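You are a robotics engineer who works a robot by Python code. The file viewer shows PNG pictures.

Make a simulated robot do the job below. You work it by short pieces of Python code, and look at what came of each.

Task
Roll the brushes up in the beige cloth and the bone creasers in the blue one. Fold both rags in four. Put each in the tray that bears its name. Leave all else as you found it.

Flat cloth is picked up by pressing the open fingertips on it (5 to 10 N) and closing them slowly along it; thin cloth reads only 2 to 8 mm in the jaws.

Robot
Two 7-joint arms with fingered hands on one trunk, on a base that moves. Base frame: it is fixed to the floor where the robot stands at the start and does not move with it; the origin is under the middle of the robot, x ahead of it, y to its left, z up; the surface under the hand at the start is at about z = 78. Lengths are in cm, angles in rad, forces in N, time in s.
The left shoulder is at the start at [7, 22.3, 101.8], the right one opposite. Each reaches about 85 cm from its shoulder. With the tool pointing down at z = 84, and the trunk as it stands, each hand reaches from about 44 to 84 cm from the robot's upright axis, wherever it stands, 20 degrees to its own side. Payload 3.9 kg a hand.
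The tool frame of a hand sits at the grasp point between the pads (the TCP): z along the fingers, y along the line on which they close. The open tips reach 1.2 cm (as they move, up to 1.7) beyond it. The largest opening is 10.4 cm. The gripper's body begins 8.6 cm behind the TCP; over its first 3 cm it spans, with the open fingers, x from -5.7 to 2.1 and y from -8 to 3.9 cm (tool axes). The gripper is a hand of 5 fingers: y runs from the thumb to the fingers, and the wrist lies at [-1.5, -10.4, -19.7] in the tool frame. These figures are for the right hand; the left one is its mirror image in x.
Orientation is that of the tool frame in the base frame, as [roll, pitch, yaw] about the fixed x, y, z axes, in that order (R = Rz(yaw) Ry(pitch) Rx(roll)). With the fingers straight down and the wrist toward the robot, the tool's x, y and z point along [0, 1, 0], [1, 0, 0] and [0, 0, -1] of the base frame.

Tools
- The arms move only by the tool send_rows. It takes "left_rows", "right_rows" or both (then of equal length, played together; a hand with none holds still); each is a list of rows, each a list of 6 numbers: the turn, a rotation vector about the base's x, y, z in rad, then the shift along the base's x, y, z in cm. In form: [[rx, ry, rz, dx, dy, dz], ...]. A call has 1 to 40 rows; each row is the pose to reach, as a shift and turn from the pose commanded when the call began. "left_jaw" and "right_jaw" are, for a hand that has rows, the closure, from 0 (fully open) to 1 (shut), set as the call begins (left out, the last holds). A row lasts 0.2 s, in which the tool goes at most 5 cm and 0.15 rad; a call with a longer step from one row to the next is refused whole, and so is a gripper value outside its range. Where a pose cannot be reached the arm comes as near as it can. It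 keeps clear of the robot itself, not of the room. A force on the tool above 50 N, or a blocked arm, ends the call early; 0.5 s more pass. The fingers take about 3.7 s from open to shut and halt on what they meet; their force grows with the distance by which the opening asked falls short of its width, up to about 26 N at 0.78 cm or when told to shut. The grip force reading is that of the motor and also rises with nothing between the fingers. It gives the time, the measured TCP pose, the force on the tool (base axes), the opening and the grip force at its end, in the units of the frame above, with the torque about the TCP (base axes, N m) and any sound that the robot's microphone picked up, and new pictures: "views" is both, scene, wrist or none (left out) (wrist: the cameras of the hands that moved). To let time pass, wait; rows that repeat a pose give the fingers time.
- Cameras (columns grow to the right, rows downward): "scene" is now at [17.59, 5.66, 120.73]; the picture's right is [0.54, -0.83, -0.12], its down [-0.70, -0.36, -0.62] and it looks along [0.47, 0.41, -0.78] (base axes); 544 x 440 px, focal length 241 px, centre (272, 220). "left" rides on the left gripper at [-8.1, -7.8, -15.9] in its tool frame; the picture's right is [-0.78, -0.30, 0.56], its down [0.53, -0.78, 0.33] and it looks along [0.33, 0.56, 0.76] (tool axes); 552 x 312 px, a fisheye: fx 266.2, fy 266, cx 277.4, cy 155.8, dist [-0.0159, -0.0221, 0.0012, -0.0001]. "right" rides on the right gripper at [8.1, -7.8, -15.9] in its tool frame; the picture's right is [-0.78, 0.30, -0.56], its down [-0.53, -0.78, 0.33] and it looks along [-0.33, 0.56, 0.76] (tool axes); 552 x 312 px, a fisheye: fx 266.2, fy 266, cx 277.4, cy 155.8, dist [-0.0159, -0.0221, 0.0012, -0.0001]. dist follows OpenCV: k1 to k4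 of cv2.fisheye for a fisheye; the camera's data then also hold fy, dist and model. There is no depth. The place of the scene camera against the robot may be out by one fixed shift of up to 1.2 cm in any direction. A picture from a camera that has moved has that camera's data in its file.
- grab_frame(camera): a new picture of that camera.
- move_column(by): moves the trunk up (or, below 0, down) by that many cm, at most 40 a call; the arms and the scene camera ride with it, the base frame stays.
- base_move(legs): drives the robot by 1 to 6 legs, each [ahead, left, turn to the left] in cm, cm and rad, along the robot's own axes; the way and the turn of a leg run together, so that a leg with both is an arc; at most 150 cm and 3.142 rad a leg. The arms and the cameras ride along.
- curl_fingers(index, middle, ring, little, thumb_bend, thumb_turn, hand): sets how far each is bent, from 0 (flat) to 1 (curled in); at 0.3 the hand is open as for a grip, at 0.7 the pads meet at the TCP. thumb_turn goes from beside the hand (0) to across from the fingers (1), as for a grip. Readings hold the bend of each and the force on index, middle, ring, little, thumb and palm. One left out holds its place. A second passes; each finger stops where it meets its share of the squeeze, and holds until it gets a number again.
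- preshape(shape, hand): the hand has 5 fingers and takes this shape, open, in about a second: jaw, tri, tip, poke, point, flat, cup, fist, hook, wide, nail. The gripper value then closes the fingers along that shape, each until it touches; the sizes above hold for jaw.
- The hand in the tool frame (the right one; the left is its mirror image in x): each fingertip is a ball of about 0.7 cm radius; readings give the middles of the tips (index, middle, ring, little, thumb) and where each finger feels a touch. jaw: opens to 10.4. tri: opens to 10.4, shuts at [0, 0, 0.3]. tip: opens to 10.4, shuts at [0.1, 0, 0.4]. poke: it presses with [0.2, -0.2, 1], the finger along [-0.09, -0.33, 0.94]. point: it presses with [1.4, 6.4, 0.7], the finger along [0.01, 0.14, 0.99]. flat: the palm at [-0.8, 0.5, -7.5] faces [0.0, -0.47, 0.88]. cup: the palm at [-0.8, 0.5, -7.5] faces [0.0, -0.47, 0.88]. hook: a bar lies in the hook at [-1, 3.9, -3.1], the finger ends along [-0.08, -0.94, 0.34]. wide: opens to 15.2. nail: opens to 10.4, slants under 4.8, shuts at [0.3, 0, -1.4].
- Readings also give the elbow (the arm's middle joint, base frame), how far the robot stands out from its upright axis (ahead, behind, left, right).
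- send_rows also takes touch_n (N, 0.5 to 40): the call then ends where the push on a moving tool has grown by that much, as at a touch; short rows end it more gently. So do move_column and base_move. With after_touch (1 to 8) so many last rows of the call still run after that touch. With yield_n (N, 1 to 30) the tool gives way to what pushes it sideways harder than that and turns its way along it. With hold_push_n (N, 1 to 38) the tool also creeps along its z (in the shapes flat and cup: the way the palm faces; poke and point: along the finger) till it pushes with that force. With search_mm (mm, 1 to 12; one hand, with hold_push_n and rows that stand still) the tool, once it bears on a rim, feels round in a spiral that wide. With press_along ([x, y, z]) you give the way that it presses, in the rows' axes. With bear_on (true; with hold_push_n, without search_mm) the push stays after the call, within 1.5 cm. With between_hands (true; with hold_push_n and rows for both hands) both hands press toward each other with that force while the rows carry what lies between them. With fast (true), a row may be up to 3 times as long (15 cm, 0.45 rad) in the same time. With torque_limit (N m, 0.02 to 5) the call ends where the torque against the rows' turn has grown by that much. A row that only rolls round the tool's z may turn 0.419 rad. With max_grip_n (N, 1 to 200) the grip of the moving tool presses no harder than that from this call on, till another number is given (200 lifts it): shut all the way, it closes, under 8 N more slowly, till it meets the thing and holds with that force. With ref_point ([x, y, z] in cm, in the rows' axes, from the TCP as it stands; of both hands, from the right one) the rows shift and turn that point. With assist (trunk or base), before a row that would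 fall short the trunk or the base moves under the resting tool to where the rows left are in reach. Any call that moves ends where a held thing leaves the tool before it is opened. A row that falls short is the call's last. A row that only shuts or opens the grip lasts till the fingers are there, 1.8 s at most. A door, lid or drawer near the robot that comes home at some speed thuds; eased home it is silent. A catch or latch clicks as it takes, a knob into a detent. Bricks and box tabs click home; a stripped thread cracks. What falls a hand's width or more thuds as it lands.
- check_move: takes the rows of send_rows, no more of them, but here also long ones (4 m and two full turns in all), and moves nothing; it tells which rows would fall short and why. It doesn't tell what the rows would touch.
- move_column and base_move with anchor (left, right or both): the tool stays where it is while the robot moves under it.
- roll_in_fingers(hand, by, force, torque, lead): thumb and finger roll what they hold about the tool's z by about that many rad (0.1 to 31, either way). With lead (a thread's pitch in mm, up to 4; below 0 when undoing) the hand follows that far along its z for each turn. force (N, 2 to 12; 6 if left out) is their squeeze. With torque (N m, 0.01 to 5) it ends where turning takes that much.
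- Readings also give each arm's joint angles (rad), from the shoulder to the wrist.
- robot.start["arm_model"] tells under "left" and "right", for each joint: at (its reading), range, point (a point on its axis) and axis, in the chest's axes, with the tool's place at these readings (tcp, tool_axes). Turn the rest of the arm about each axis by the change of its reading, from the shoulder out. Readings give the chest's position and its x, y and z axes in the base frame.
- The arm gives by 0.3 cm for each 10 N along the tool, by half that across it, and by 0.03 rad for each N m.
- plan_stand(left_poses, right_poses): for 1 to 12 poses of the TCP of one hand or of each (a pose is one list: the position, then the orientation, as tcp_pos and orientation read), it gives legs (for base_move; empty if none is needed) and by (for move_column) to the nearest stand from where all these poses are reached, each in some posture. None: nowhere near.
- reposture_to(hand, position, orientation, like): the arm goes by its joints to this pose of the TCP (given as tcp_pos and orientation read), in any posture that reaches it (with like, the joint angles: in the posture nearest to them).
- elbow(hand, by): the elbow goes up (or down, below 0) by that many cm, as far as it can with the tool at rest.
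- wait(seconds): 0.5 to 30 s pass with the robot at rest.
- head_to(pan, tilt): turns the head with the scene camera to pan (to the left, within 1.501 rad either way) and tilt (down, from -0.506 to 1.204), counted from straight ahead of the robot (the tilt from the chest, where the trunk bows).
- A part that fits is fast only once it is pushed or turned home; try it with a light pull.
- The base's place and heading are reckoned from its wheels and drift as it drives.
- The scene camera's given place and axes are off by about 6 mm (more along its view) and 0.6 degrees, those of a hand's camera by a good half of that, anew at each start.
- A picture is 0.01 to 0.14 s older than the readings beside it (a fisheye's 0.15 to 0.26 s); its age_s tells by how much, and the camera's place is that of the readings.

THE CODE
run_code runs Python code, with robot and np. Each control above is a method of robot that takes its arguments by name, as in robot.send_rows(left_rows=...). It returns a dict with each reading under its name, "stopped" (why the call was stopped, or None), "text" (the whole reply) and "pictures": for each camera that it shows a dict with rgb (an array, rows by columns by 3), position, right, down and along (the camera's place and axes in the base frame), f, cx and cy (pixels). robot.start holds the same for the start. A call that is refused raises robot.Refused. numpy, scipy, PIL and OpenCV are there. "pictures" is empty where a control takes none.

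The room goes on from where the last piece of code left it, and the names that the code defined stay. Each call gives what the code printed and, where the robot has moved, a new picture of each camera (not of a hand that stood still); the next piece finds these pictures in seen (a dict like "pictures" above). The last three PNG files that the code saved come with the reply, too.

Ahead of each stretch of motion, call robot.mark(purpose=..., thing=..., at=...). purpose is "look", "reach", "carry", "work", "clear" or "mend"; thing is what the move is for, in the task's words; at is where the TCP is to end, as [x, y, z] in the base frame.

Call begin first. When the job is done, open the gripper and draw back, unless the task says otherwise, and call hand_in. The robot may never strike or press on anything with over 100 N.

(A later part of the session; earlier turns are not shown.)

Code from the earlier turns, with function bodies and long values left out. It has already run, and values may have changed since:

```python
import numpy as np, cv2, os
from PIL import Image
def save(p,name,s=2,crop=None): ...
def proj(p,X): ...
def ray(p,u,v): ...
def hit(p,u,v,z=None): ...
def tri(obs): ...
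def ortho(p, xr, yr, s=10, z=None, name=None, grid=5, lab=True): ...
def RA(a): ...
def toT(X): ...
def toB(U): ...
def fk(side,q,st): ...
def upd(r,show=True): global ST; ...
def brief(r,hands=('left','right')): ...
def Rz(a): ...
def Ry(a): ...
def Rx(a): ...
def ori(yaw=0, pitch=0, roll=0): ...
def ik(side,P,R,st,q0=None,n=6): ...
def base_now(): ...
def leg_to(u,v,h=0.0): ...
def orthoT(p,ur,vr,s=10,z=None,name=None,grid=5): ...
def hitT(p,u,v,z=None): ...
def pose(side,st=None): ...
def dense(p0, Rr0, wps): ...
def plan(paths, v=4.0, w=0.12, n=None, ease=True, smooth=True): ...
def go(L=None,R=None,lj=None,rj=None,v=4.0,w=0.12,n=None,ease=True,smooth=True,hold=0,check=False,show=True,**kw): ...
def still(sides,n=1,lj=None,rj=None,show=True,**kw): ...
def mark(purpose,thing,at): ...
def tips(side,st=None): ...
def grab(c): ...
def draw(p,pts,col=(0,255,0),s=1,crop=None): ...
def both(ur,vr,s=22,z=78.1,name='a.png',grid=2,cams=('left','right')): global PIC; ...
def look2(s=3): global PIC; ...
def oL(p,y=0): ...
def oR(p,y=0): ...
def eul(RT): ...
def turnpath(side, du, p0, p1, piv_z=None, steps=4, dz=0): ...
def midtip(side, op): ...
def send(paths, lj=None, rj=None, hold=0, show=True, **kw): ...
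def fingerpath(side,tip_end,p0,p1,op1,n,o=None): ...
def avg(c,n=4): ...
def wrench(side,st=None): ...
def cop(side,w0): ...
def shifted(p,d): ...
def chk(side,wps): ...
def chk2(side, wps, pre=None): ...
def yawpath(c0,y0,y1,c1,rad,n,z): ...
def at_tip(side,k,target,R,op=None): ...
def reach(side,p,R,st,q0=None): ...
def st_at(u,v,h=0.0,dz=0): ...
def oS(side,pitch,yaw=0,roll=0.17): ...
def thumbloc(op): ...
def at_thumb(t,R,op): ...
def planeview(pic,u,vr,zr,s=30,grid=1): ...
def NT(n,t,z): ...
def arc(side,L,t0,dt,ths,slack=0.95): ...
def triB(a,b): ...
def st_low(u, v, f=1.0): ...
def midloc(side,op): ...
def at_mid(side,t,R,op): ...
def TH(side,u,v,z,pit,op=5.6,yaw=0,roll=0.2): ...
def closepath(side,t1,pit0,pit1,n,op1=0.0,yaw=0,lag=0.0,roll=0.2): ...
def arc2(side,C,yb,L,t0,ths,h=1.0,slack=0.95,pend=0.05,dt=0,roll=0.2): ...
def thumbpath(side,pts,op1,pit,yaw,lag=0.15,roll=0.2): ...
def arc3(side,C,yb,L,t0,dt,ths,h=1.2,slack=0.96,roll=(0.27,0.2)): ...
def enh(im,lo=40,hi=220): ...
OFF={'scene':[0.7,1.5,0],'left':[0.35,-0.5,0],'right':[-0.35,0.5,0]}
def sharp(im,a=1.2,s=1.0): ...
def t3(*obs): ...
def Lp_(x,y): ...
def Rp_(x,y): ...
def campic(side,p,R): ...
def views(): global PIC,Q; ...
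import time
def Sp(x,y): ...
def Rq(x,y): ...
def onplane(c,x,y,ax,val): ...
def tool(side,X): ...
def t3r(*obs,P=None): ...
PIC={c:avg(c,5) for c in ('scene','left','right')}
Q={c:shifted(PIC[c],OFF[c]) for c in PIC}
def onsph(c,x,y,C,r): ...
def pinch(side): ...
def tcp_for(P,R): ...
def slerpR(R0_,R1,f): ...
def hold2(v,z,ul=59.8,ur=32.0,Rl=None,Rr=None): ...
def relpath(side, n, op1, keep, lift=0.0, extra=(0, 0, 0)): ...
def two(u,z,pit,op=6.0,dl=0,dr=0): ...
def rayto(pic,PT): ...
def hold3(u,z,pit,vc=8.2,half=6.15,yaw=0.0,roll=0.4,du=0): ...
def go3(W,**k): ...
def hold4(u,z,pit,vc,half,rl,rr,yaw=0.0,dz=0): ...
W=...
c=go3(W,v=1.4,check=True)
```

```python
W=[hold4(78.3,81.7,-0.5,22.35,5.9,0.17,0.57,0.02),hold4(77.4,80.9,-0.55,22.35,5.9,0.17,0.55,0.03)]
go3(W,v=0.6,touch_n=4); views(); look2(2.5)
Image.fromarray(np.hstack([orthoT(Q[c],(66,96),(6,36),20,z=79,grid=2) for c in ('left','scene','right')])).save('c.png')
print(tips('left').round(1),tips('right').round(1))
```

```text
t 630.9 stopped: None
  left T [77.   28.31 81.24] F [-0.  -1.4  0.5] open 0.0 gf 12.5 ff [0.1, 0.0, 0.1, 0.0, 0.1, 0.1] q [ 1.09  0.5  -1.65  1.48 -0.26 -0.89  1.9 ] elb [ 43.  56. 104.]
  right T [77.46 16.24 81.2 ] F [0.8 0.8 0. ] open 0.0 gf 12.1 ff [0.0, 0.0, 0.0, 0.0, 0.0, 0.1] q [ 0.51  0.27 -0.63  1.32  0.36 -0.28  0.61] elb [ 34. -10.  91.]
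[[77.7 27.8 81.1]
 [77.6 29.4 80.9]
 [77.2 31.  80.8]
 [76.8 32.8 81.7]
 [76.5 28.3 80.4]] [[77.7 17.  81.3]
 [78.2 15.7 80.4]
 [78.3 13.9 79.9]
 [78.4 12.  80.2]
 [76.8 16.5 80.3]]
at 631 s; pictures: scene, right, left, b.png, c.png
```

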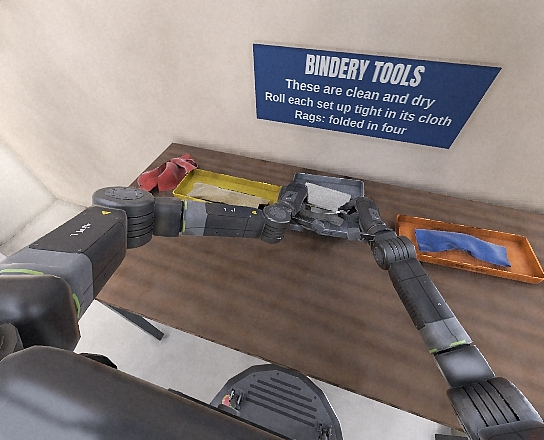

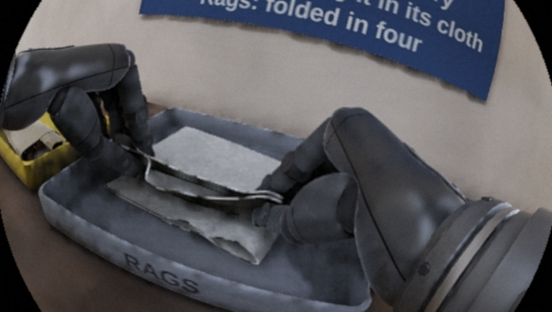

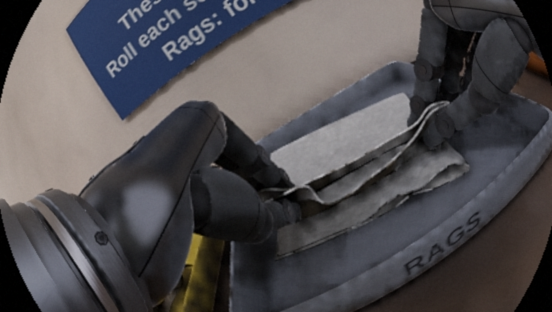

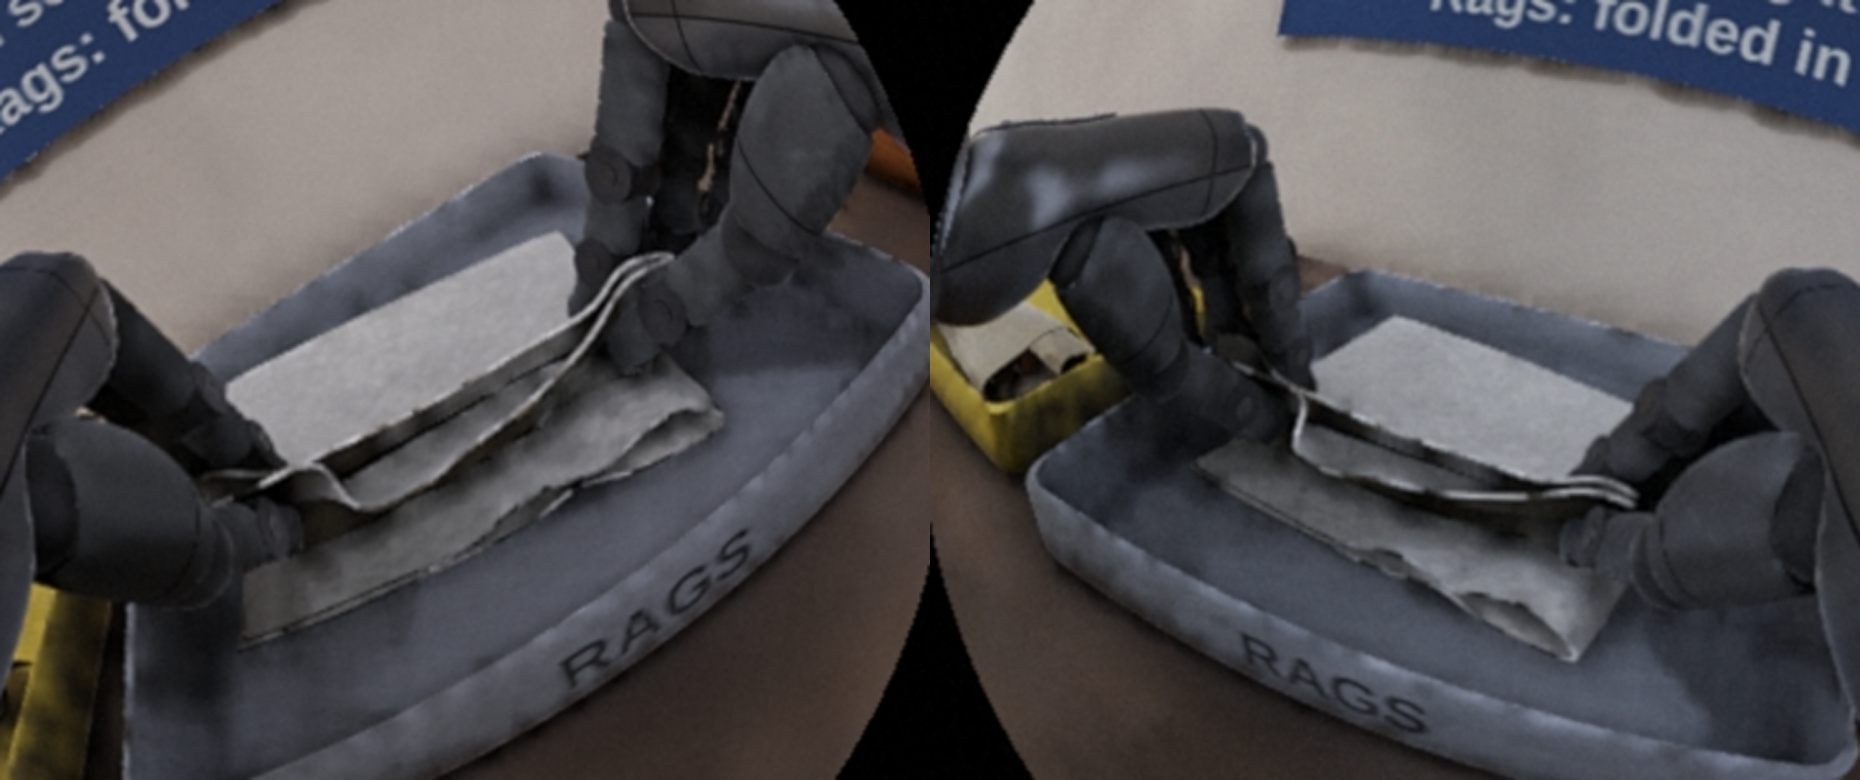

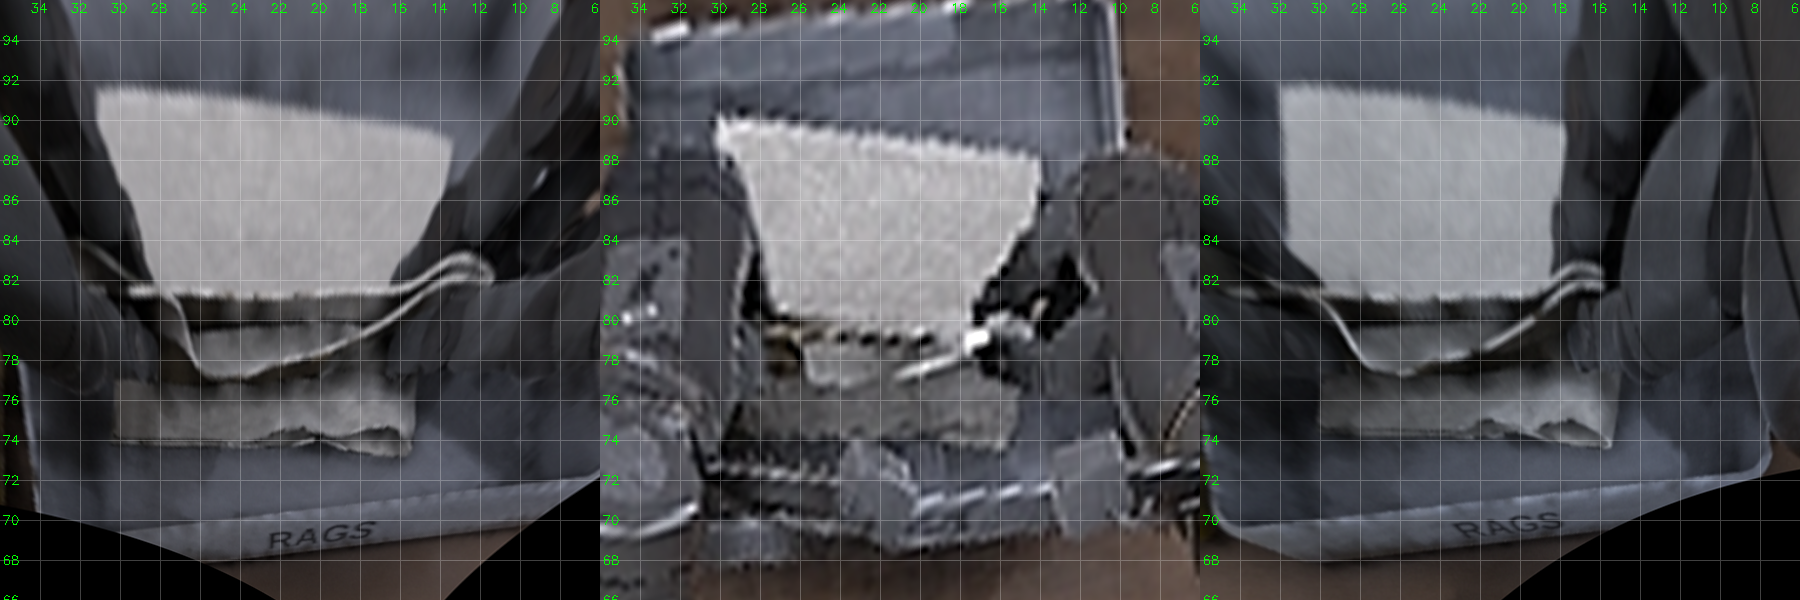

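```python
def unscoop(side,ro,n=7,op1=3.2,back=3.7,up=0.7,p0=-0.55,p1=-0.3,yaw=0.03):
    t0=tips(side)[4]; out=[]
    for k in range(1,n+1):
        op=min(op1,2.8*max(0,0.2*k-0.25)); f=max(0,k-1.3)/(n-1.3); R=oS(side,p0+(p1-p0)*f,yaw,ro)
        out.append((at_thumb(t0+np.array([-back*f,0,up*f]),R,op),R))
    p,R=out[-1]; sg=1 if side=='left' else -1
    for d in ((-0.5,0.1,1.2),(-1.2,0.5,3.2),(-2,1.5,5.8),(-3,3,8.3),(-4,4.3,10)): out.append((p+np.array([d[0],sg*d[1],d[2]]),R))
    return out
mark('clear','grey rag',(71,22,92))
send({'left':unscoop('left',0.17),'right':unscoop('right',0.55)},lj=0.69,rj=0.69)
views(); look2(2.5)
Image.fromarray(np.hstack([orthoT(Q[c],(66,96),(6,36),20,z=79.3,grid=2) for c in ('left','scene','right')])).save('c.png')
```

```text
t 634.0 stopped: None
  left T [71.02 32.72 92.02] F [0.1 0.2 0.3] open 3.27 gf 0.1 ff [0.1, 0.0, 0.0, 0.0, 0.0, 0.1] q [ 1.38  0.76 -1.66  1.9   0.39 -1.03  1.59] elb [ 41.  63. 113.]
  right T [71.4  12.13 91.82] F [ 0.6 -1.2 -0.4] open 3.23 gf 0.0 ff [0.1, 0.1, 0.0, 0.0, 0.1, 0.0] q [ 0.56  0.49 -0.57  1.81  0.55 -0.9   0.78] elb [ 34. -17.  94.]
at 634 s; pictures: scene, right, left, b.png, c.png
```

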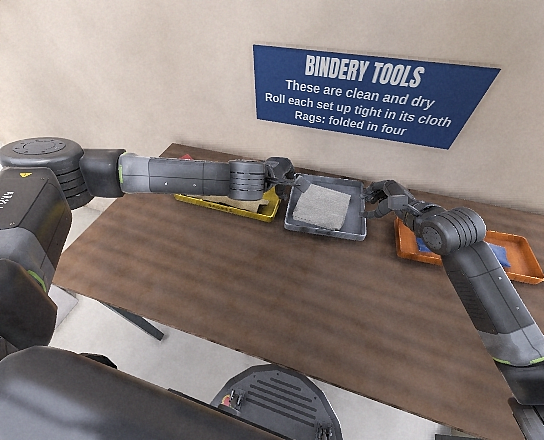

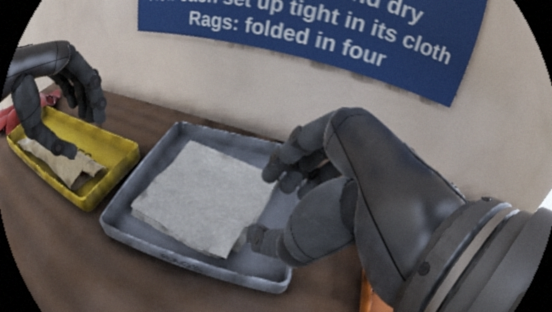

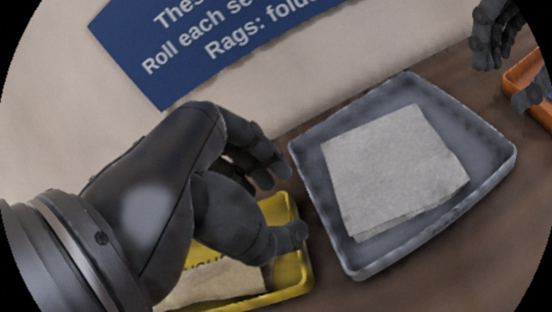

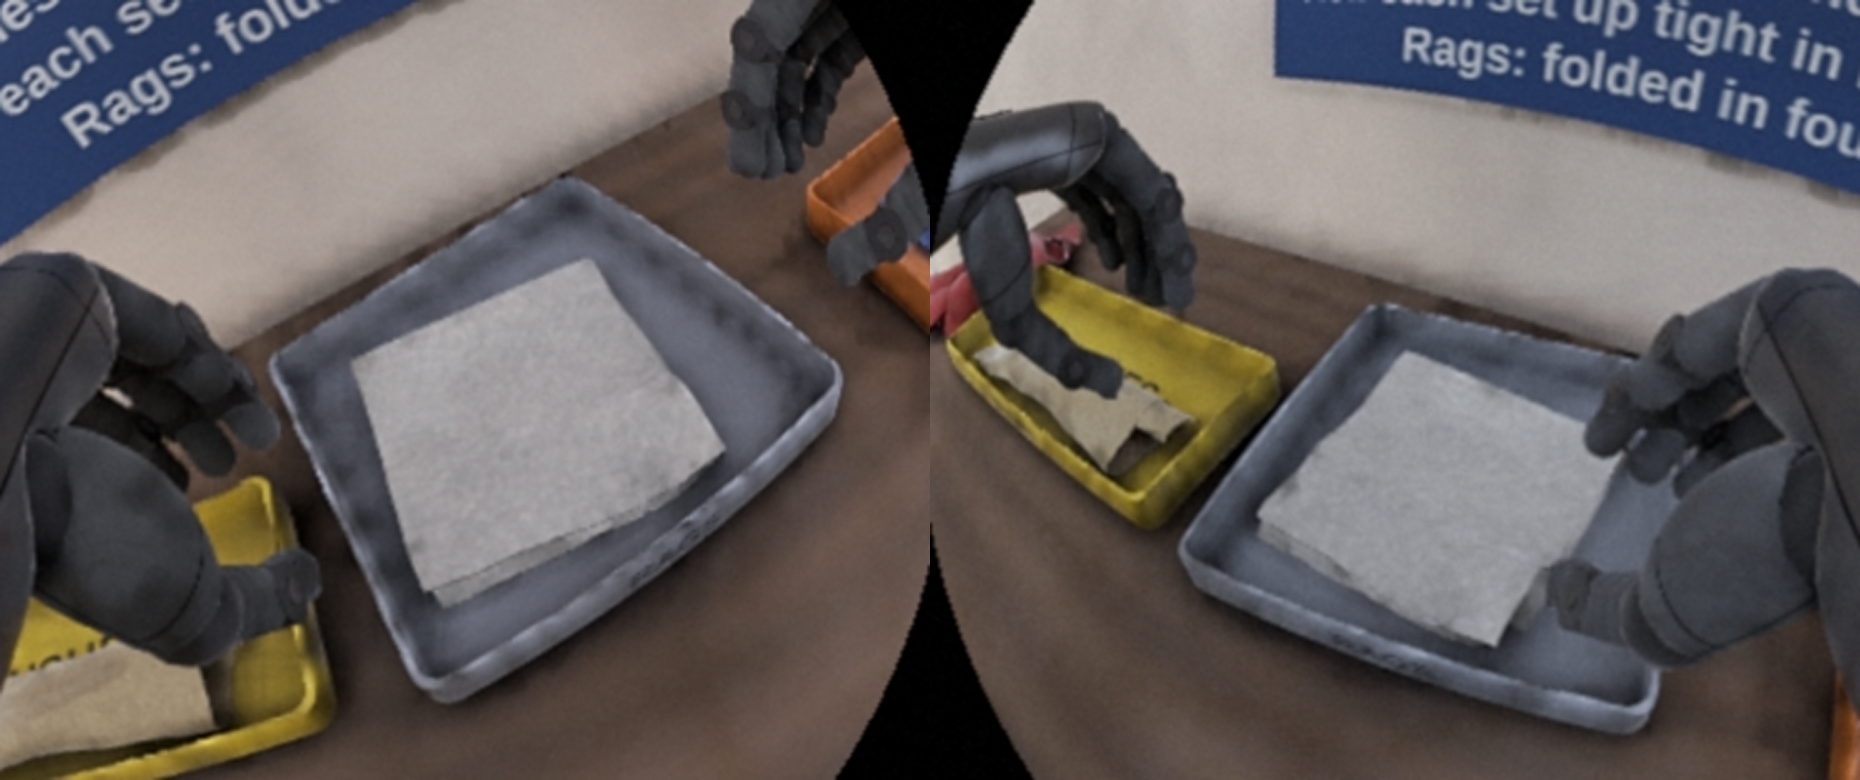

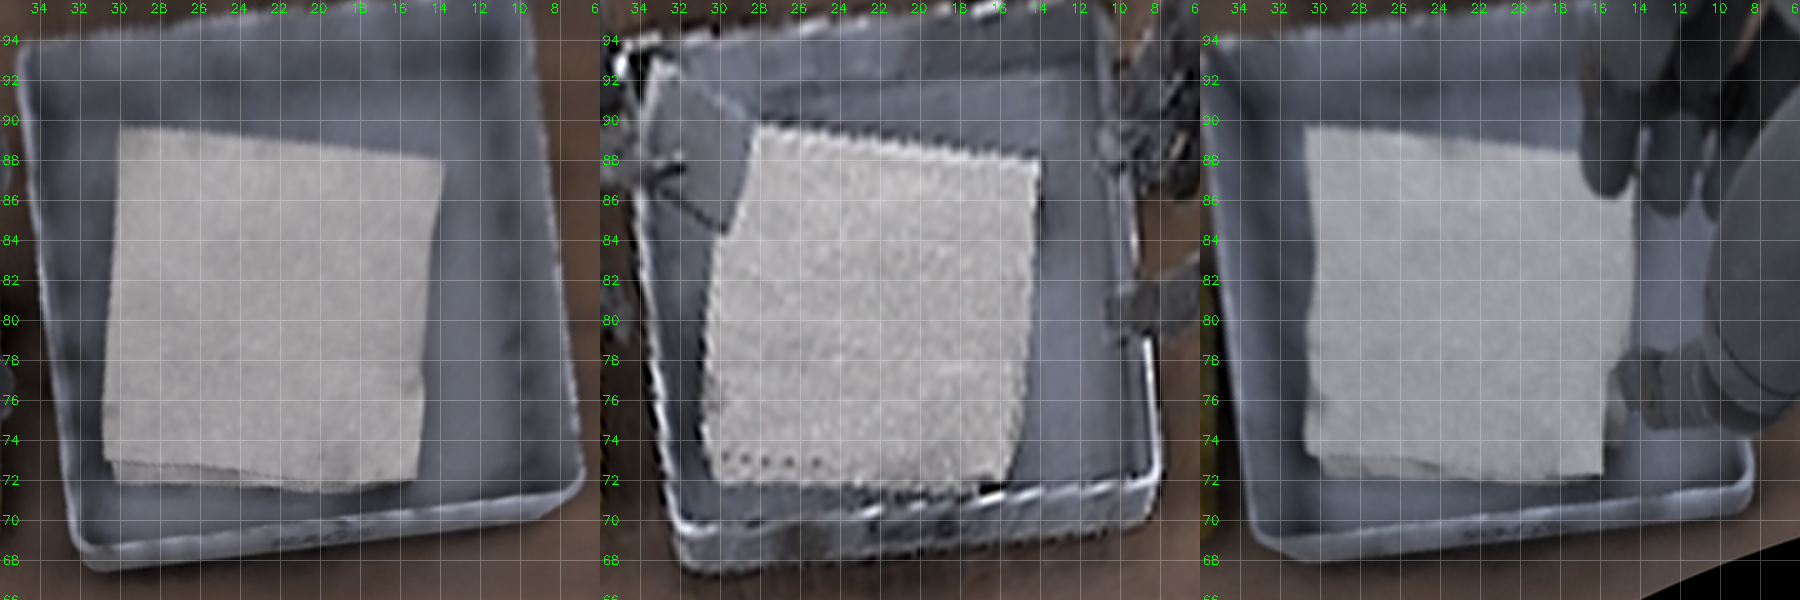

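```python
mark('reach','red rag',(76,80,90))
r=robot.base_move(legs=[leg_to(15,63)]); upd(r,False); print(r['stopped'],base_now())
Lp=[(np.array([76.0,88,94]),ori(-0.3,0,-0.1))]; Rp=[(np.array([73.0,66,93]),ori(0.15,0,0.1))]
c=go(L=Lp,R=Rp,v=3,check=True)
if 'every row' in c['text']:
    go(L=Lp,R=Rp,v=3,lj=0.55,rj=0.55)
PIC={c:avg(c,12) for c in ('left','right')}; PIC['scene']=avg('scene',5); Q={c:shifted(PIC[c],OFF[c]) for c in PIC}
Image.fromarray(np.hstack([orthoT(Q[c],(66,96),(68,93),25,z=79,grid=2) for c in ('left','scene','right')])).save('c.png')
```

```text
None (array([14.91738057, 63.18338909]), -0.0010000000000000009)
6 rows: every row is in reach
left fingertips at the last pose, as now bent (base frame): [[56.5, 102.1, 93.6], [56.7, 103.7, 93.5], [56.8, 105.5, 93.7], [57.0, 107.1, 94.7], [51.8, 103.0, 93.7]]
right fingertips at the last pose, as now bent (base frame): [[58.1, 82.2, 92.6], [58.8, 80.7, 92.5], [59.5, 79.1, 92.7], [60.2, 77.7, 93.7], [53.9, 79.9, 92.7]]
t 639.3 stopped: None
  left T [76.04 88.04 93.96] F [0.5 0.1 0.3] open 4.59 gf 0.0 ff [0.0, 0.0, 0.0, 0.0, 0.1, 0.0] q [ 1.61  0.83 -1.75  1.38  1.51 -0.76  0.33] elb [ 40. 108. 118.]
  right T [72.99 66.09 93.01] F [ 0.2 -0.8  0. ] open 4.49 gf 0.0 ff [0.0, 0.1, 0.1, 0.0, 0.1, 0.0] q [ 1.01  0.08 -0.85  1.4   0.43 -1.45  0.74] elb [ 45.  40. 101.]
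at 639 s; pictures: scene, right, left, c.png
```

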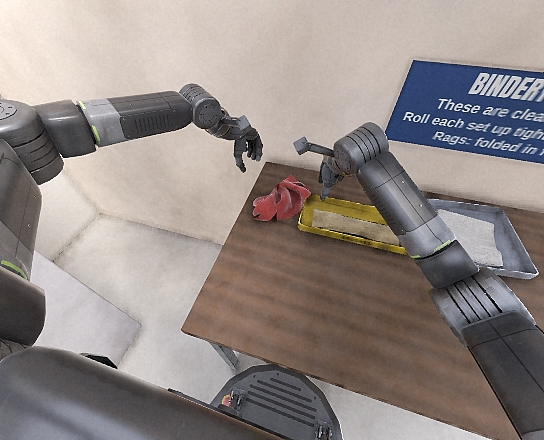

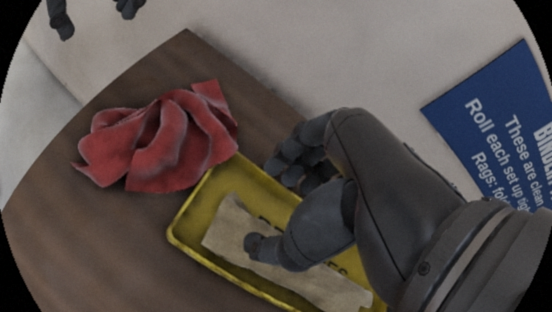

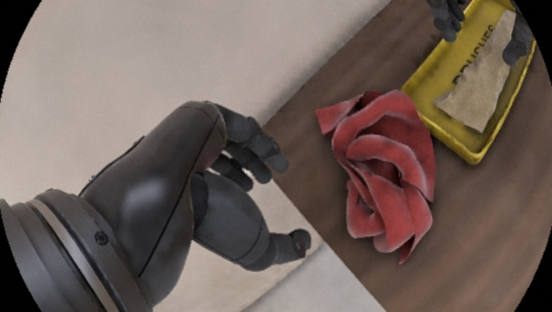

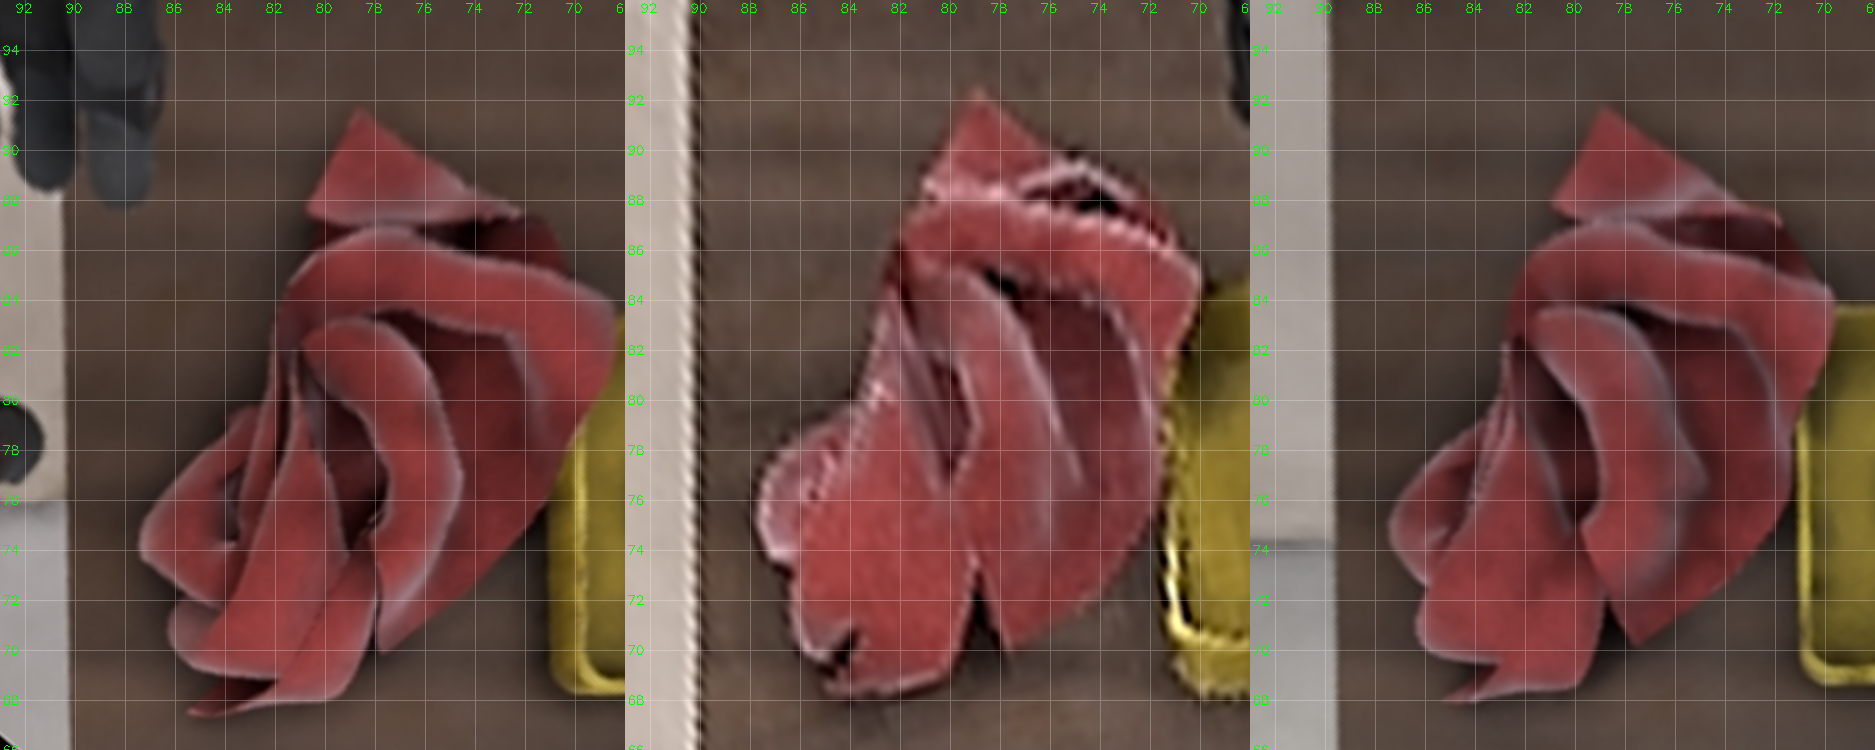

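```python
views()
save(PIC['scene'],'a.png',2)
save(PIC['left'],'b.png',2.5)
save(PIC['right'],'c.png',2.5)
print(pose('left'),pose('right'),base_now())
```

```text
(array([76.03786353, 88.04166462, 93.96      ]), array([[ 0.29376045,  0.95534709, -0.03188636],
       [ 0.95033324, -0.2954817 , -0.09776147],
       [-0.10281798, -0.00158421, -0.99469893]])) (array([72.98788685, 66.09302817, 93.01      ]), array([[-1.47893152e-01,  9.88895789e-01, -1.45853860e-02],
       [ 9.83850220e-01,  1.48610072e-01,  9.97686880e-02],
       [ 1.00828371e-01,  4.05270494e-04, -9.94903752e-01]])) (array([14.91964086, 63.19313029]), -0.0010000000000000009)
at 639 s; pictures: a.png, b.png, c.png
```

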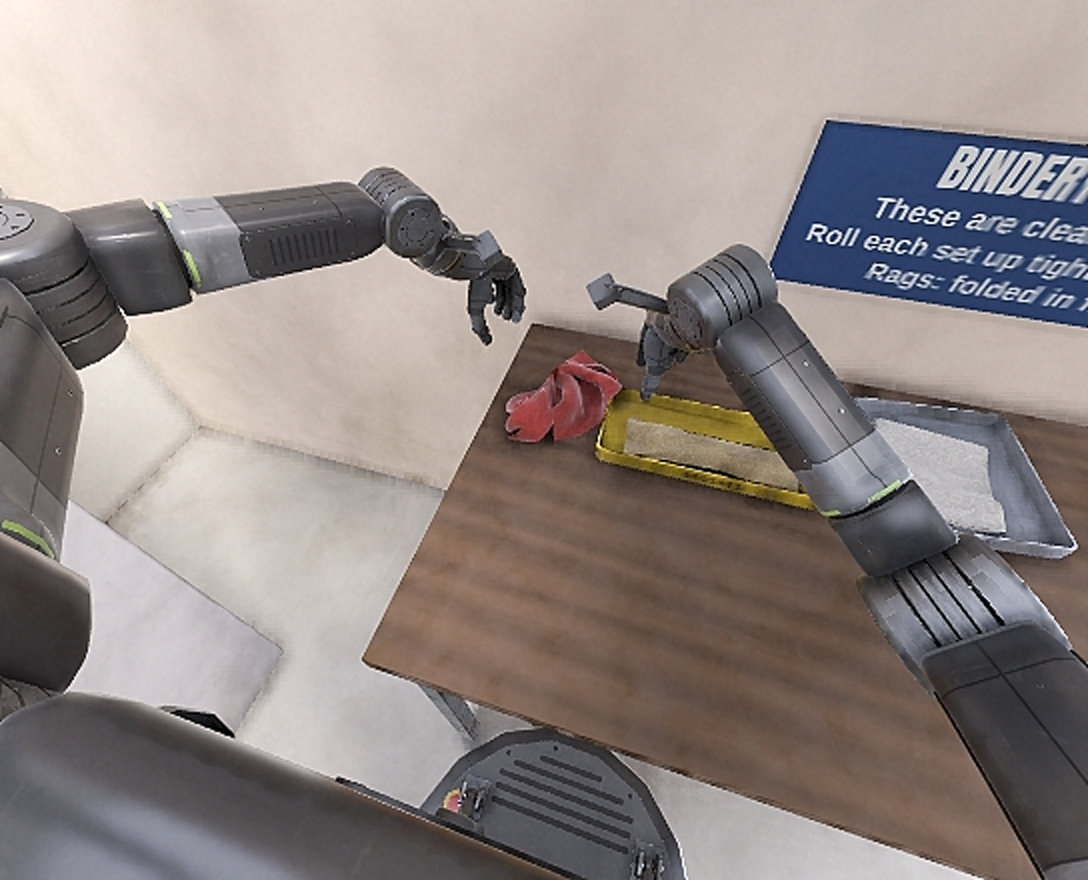

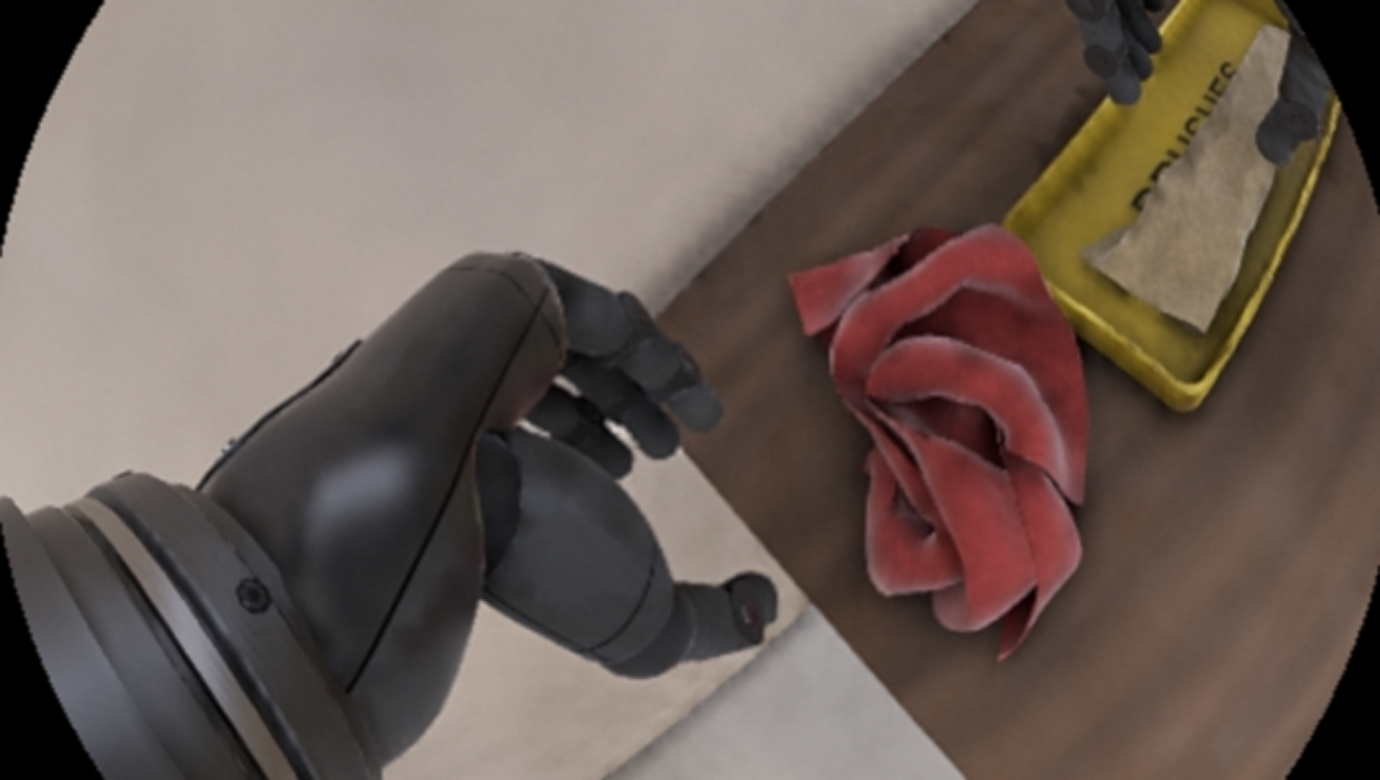

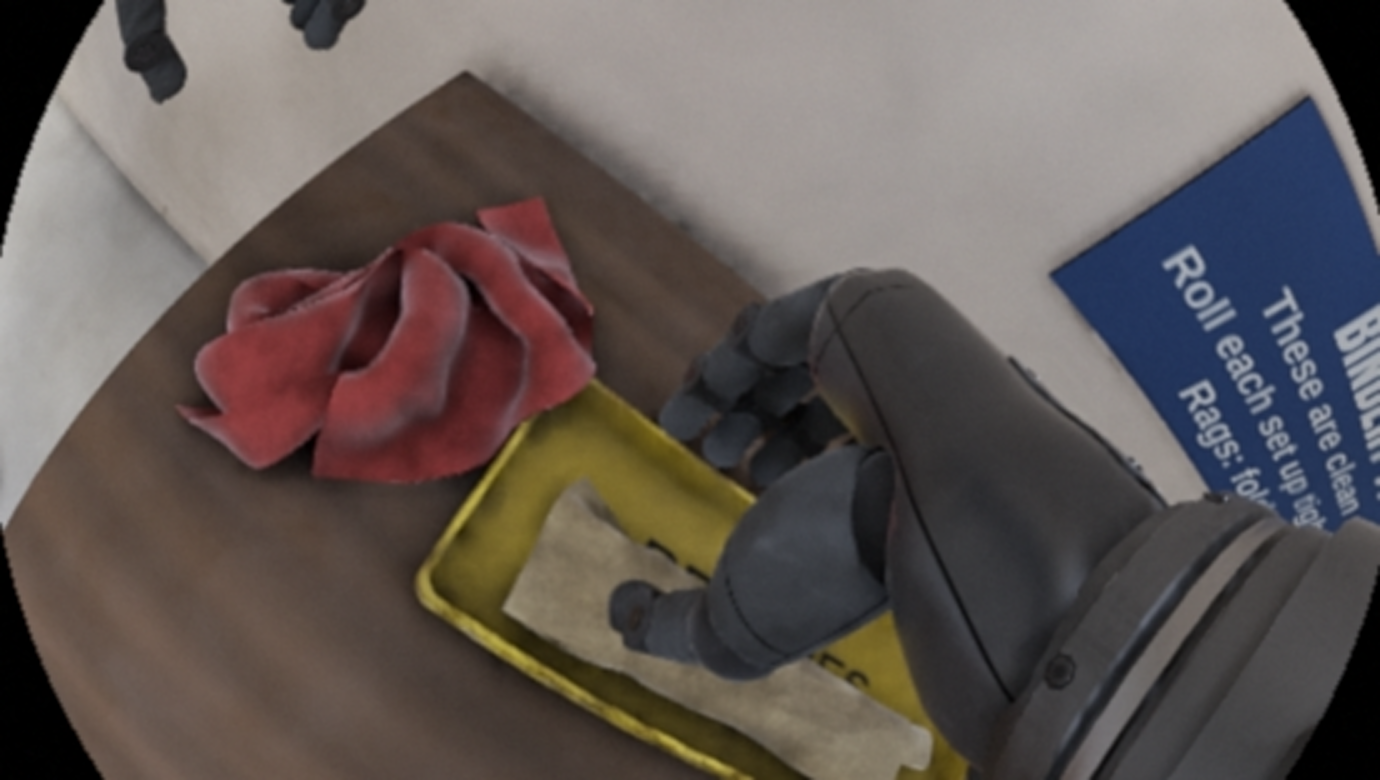

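```python
PIC={c:avg(c,8) for c in ('scene','left','right')}; Q={c:shifted(PIC[c],OFF[c]) for c in PIC}
save(enh(sharp(PIC['left']['rgb']),10,200),'a.png',6,(300,80,450,275))
save(enh(sharp(PIC['right']['rgb']),10,200),'b.png',6,(60,70,250,205))
save(enh(sharp(PIC['scene']['rgb'],0.5),10,230),'c.png',12,(240,165,320,230))
```

```text
at 639 s; pictures: a.png, b.png, c.png
```

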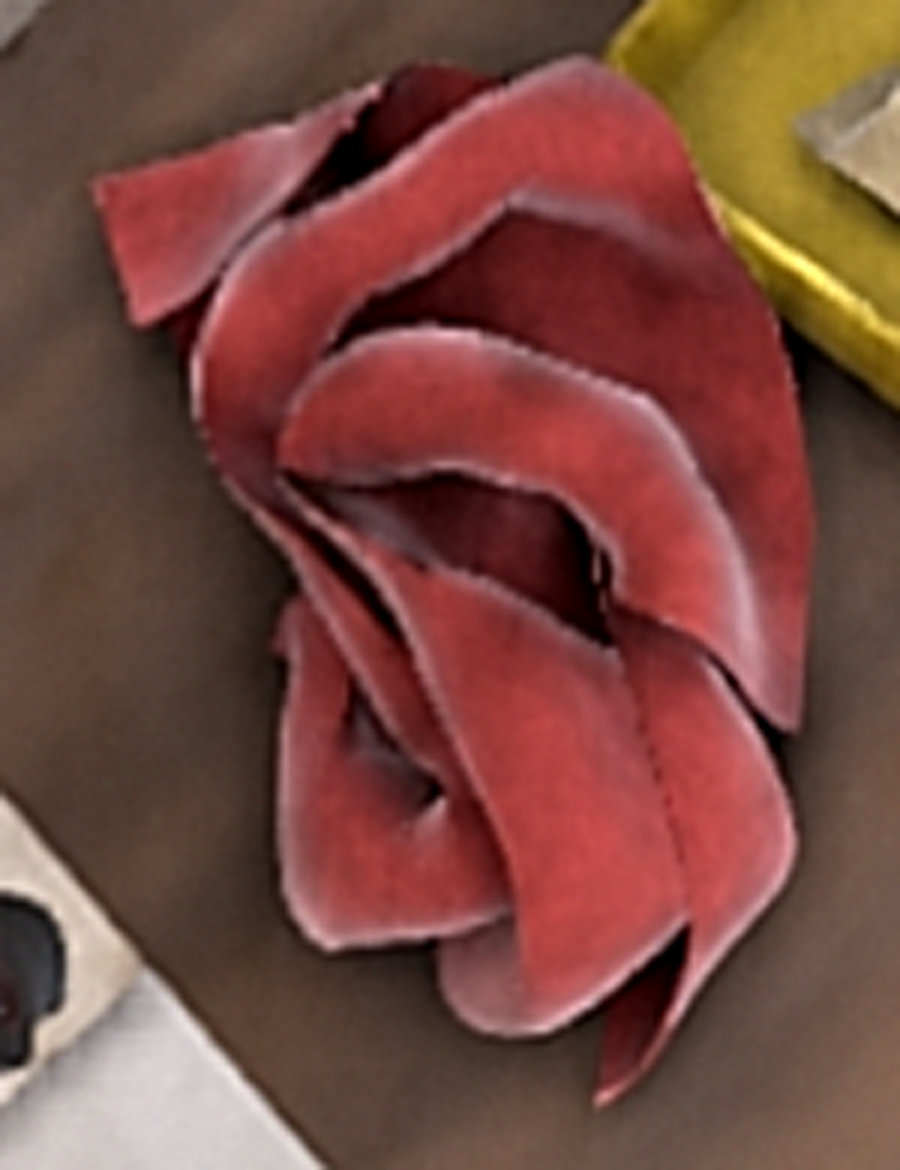

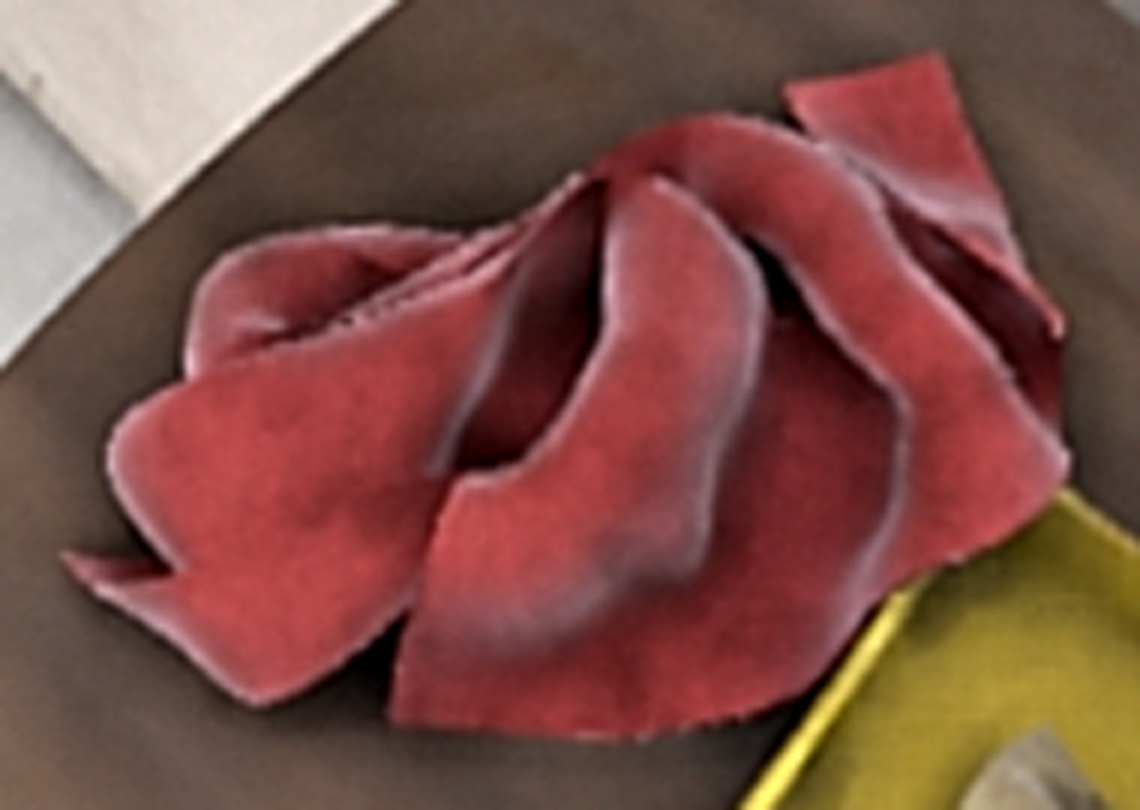

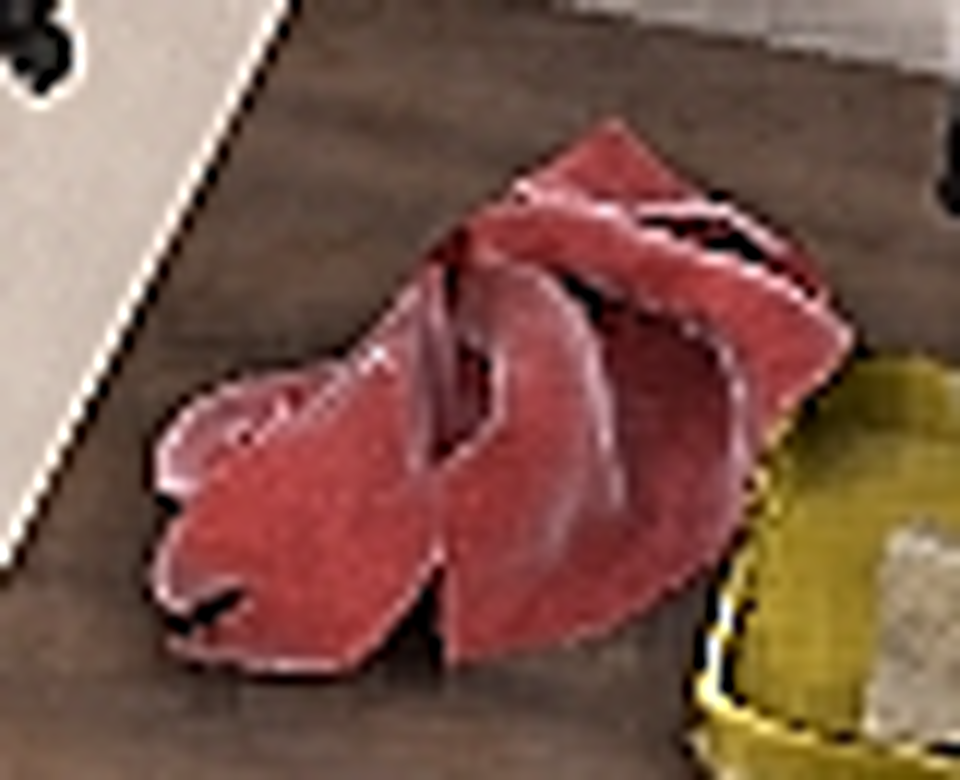

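```python
def Lc(x,y): return ('left',300+(x+0.5)/6-0.5,80+(y+0.5)/6-0.5)
def Rc(x,y): return ('right',60+(x+0.5)/6-0.5,70+(y+0.5)/6-0.5)
def Sc(x,y): return ('scene',240+(x+0.5)/12-0.5,165+(y+0.5)/12-0.5)
for nm,o in dict(far=(Lc(92,185),Rc(940,50),Sc(615,118)),far2=(Lc(138,325),Rc(785,90)),mid=(Lc(795,735),Rc(392,718),Sc(450,662)),mid2=(Lc(612,595),Rc(460,485),Sc(440,470)),thin=(Lc(598,1105),Rc(62,552)),bend=(Lc(795,855),Rc(260,705),Sc(350,672)),notch=(Lc(688,925),Rc(180,572)),tray=(Lc(590,55),Rc(1068,465),Sc(852,335)),loop=(Lc(280,465),Rc(655,178))).items():
    print(nm,t3(*o),t3(*o[:2]),t3r(*o[:2]))
# check with table corner and tray corner
print(t3(('left',655/2.5,318/2.5),('right',466/2.5,71/2.5),('scene',535/2,323/2)))
```

```text
far (array([91.2, 78.8, 79.8]), array([0.23, 0.07, 0.24])) (array([91.4, 78.8, 79.4]), array([0.09, 0.09])) (array([89.68, 78.79, 81.42]), array([0.26, 0.26]))
far2 (array([87.4, 80.8, 79.4]), array([0.06, 0.06])) (array([87.4, 80.8, 79.4]), array([0.06, 0.06])) (array([85.91, 80.6 , 81.48]), array([0.3, 0.3]))
mid (array([70.1, 77.7, 78.9]), array([0.25, 0.21, 0.04])) (array([70.1, 77.7, 78.7]), array([0.23, 0.23])) (array([69.78, 77.72, 80.67]), array([0.2, 0.2]))
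mid2 (array([73.8, 78.9, 82.1]), array([0.06, 0.12, 0.17])) (array([73.9, 78.8, 81.9]), array([0.01, 0.01])) (array([73.35, 78.79, 83.76]), array([0.41, 0.41]))
thin (array([67.8, 85.5, 78.8]), array([0.27, 0.27])) (array([67.8, 85.5, 78.8]), array([0.27, 0.27])) (array([67.62, 84.98, 80.75]), array([0.16, 0.16]))
bend (array([68.3, 79.7, 79.9]), array([0.19, 0.25, 0.15])) (array([68.3, 79.6, 79.9]), array([0.21, 0.21])) (array([68.14, 79.51, 81.83]), array([0.22, 0.22]))
notch (array([68.9, 82.1, 81.4]), array([0.25, 0.25])) (array([68.9, 82.1, 81.4]), array([0.25, 0.25])) (array([68.65, 81.81, 83.21]), array([0.18, 0.18]))
tray (array([82.3, 69.8, 81.8]), array([0.11, 0.18, 0.08])) (array([82.2, 69.9, 82.1]), array([0.13, 0.13])) (array([81.2 , 70.4 , 83.73]), array([0.25, 0.25]))
loop (array([82.1, 81. , 80.4]), array([0.48, 0.48])) (array([82.1, 81. , 80.4]), array([0.48, 0.48])) (array([81.01, 80.82, 82.33]), array([0.07, 0.07]))
(array([90.8, 86.5, 84.7]), array([0.63, 0.32, 0.86]))
at 639 s; pictures: none, as the robot has not moved
```

```python
o=(('left',1188/2.5,403/2.5),('right',423/2.5,586/2.5),('scene',600/2,455/2))
print(t3(*o),t3(*o[:2]),t3r(*o[:2]))
o=(('right',466/2.5,71/2.5),('scene',535/2,323/2))
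print(t3(*o),t3r(*o))
print(onplane('right',466/2.5,71/2.5,2,78.05),onplane('scene',535/2,323/2,2,78.05))
# fingertips of the other hand as calibration
for cam,oth in (('left','right'),('right','left'),('scene','left'),('scene','right')):
    T_=tips(oth); print(cam,oth,'raw',(proj(PIC[cam],np.array([toB(t) for t in T_]))*(2.5 if cam!='scene' else 2)).round(0).tolist(),'cor',(proj(Q[cam],np.array([toB(t) for t in T_]))*(2.5 if cam!='scene' else 2)).round(0).tolist())
for c in PIC: print(c,toT(PIC[c]['position']).round(1))
```

```text
(array([69. , 70.2, 79.1]), array([0.31, 0.34, 0.19])) (array([68.9, 70.5, 79.7]), array([0.28, 0.28])) (array([68.71, 70.92, 81.59]), array([0.15, 0.15]))
(array([95.6, 89. , 80.3]), array([0.12, 0.12])) (array([96.81, 90.51, 79.36]), array([0.59, 0.59]))
[97.8 90.2 78. ] [98.6 90.  78. ]
left right raw [[1124.0, 101.0], [1135.0, 79.0], [1146.0, 50.0], [1149.0, 10.0], [1268.0, 157.0]] cor [[1122.0, 91.0], [1133.0, 69.0], [1143.0, 41.0], [1146.0, 2.0], [1265.0, 144.0]]
right left raw [[329.0, 29.0], [310.0, 12.0], [302.0, -14.0], [298.0, -51.0], [173.0, 75.0]] cor [[314.0, 27.0], [296.0, 10.0], [288.0, -15.0], [285.0, -52.0], [160.0, 75.0]]
scene left raw [[522.0, 325.0], [512.0, 322.0], [504.0, 317.0], [496.0, 307.0], [493.0, 346.0]] cor [[514.0, 320.0], [505.0, 318.0], [496.0, 312.0], [489.0, 303.0], [485.0, 341.0]]
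scene right raw [[649.0, 368.0], [661.0, 370.0], [675.0, 370.0], [687.0, 364.0], [653.0, 400.0]] cor [[639.0, 363.0], [651.0, 365.0], [664.0, 364.0], [677.0, 358.0], [642.0, 394.0]]
scene [ 24.2  66.  137.8]
left [ 66.7  84.1 110.6]
right [ 64.2  71.5 109.7]
at 639 s; pictures: none, as the robot has not moved
```

```python
Hh={c:shifted(PIC[c],np.array(OFF[c])*(0.55 if c!='scene' else 1)) for c in PIC}
ims=[]
for c in ('left','right'):
    im=orthoT(Hh[c],(64,94),(66,90),s=26,z=82.5,grid=2); ims.append(enh(np.asarray(im),10,200))
Image.fromarray(np.hstack(ims)).save('a.png')
def th(*obs):
    X,e=tri([(Hh[c],x,y) for c,x,y in obs]); return toT(X).round(1),np.round(e,2)
for nm,o in dict(far=(Lc(92,185),Rc(940,50)),far2=(Lc(138,325),Rc(785,90)),far3=(Lc(385,85),Rc(1062,328)),mid=(Lc(795,735),Rc(392,718)),mid2=(Lc(612,595),Rc(460,485)),thin=(Lc(598,1105),Rc(62,552)),tray=(Lc(590,55),Rc(1068,465)),kink=(Lc(512,203),Rc(900,395)),ban=(Lc(648,393),Rc(700,565))).items():
    print(nm,th(*o))
```

```text
far (array([90.6, 78.8, 80.3]), array([0.07, 0.07]))
far2 (array([86.7, 80.7, 80.3]), array([0.1, 0.1]))
far3 (array([87.2, 72. , 79.2]), array([0.17, 0.17]))
mid (array([69.9, 77.7, 79.6]), array([0.03, 0.03]))
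mid2 (array([73.6, 78.8, 82.7]), array([0.19, 0.19]))
thin (array([67.7, 85.2, 79.7]), array([0.07, 0.07]))
tray (array([81.7, 70.1, 82.8]), array([0.04, 0.04]))
kink (array([81.1, 73.7, 82. ]), array([0.06, 0.06]))
ban (array([76.4, 74.7, 80.5]), array([0.29, 0.29]))
at 639 s; pictures: a.png
```

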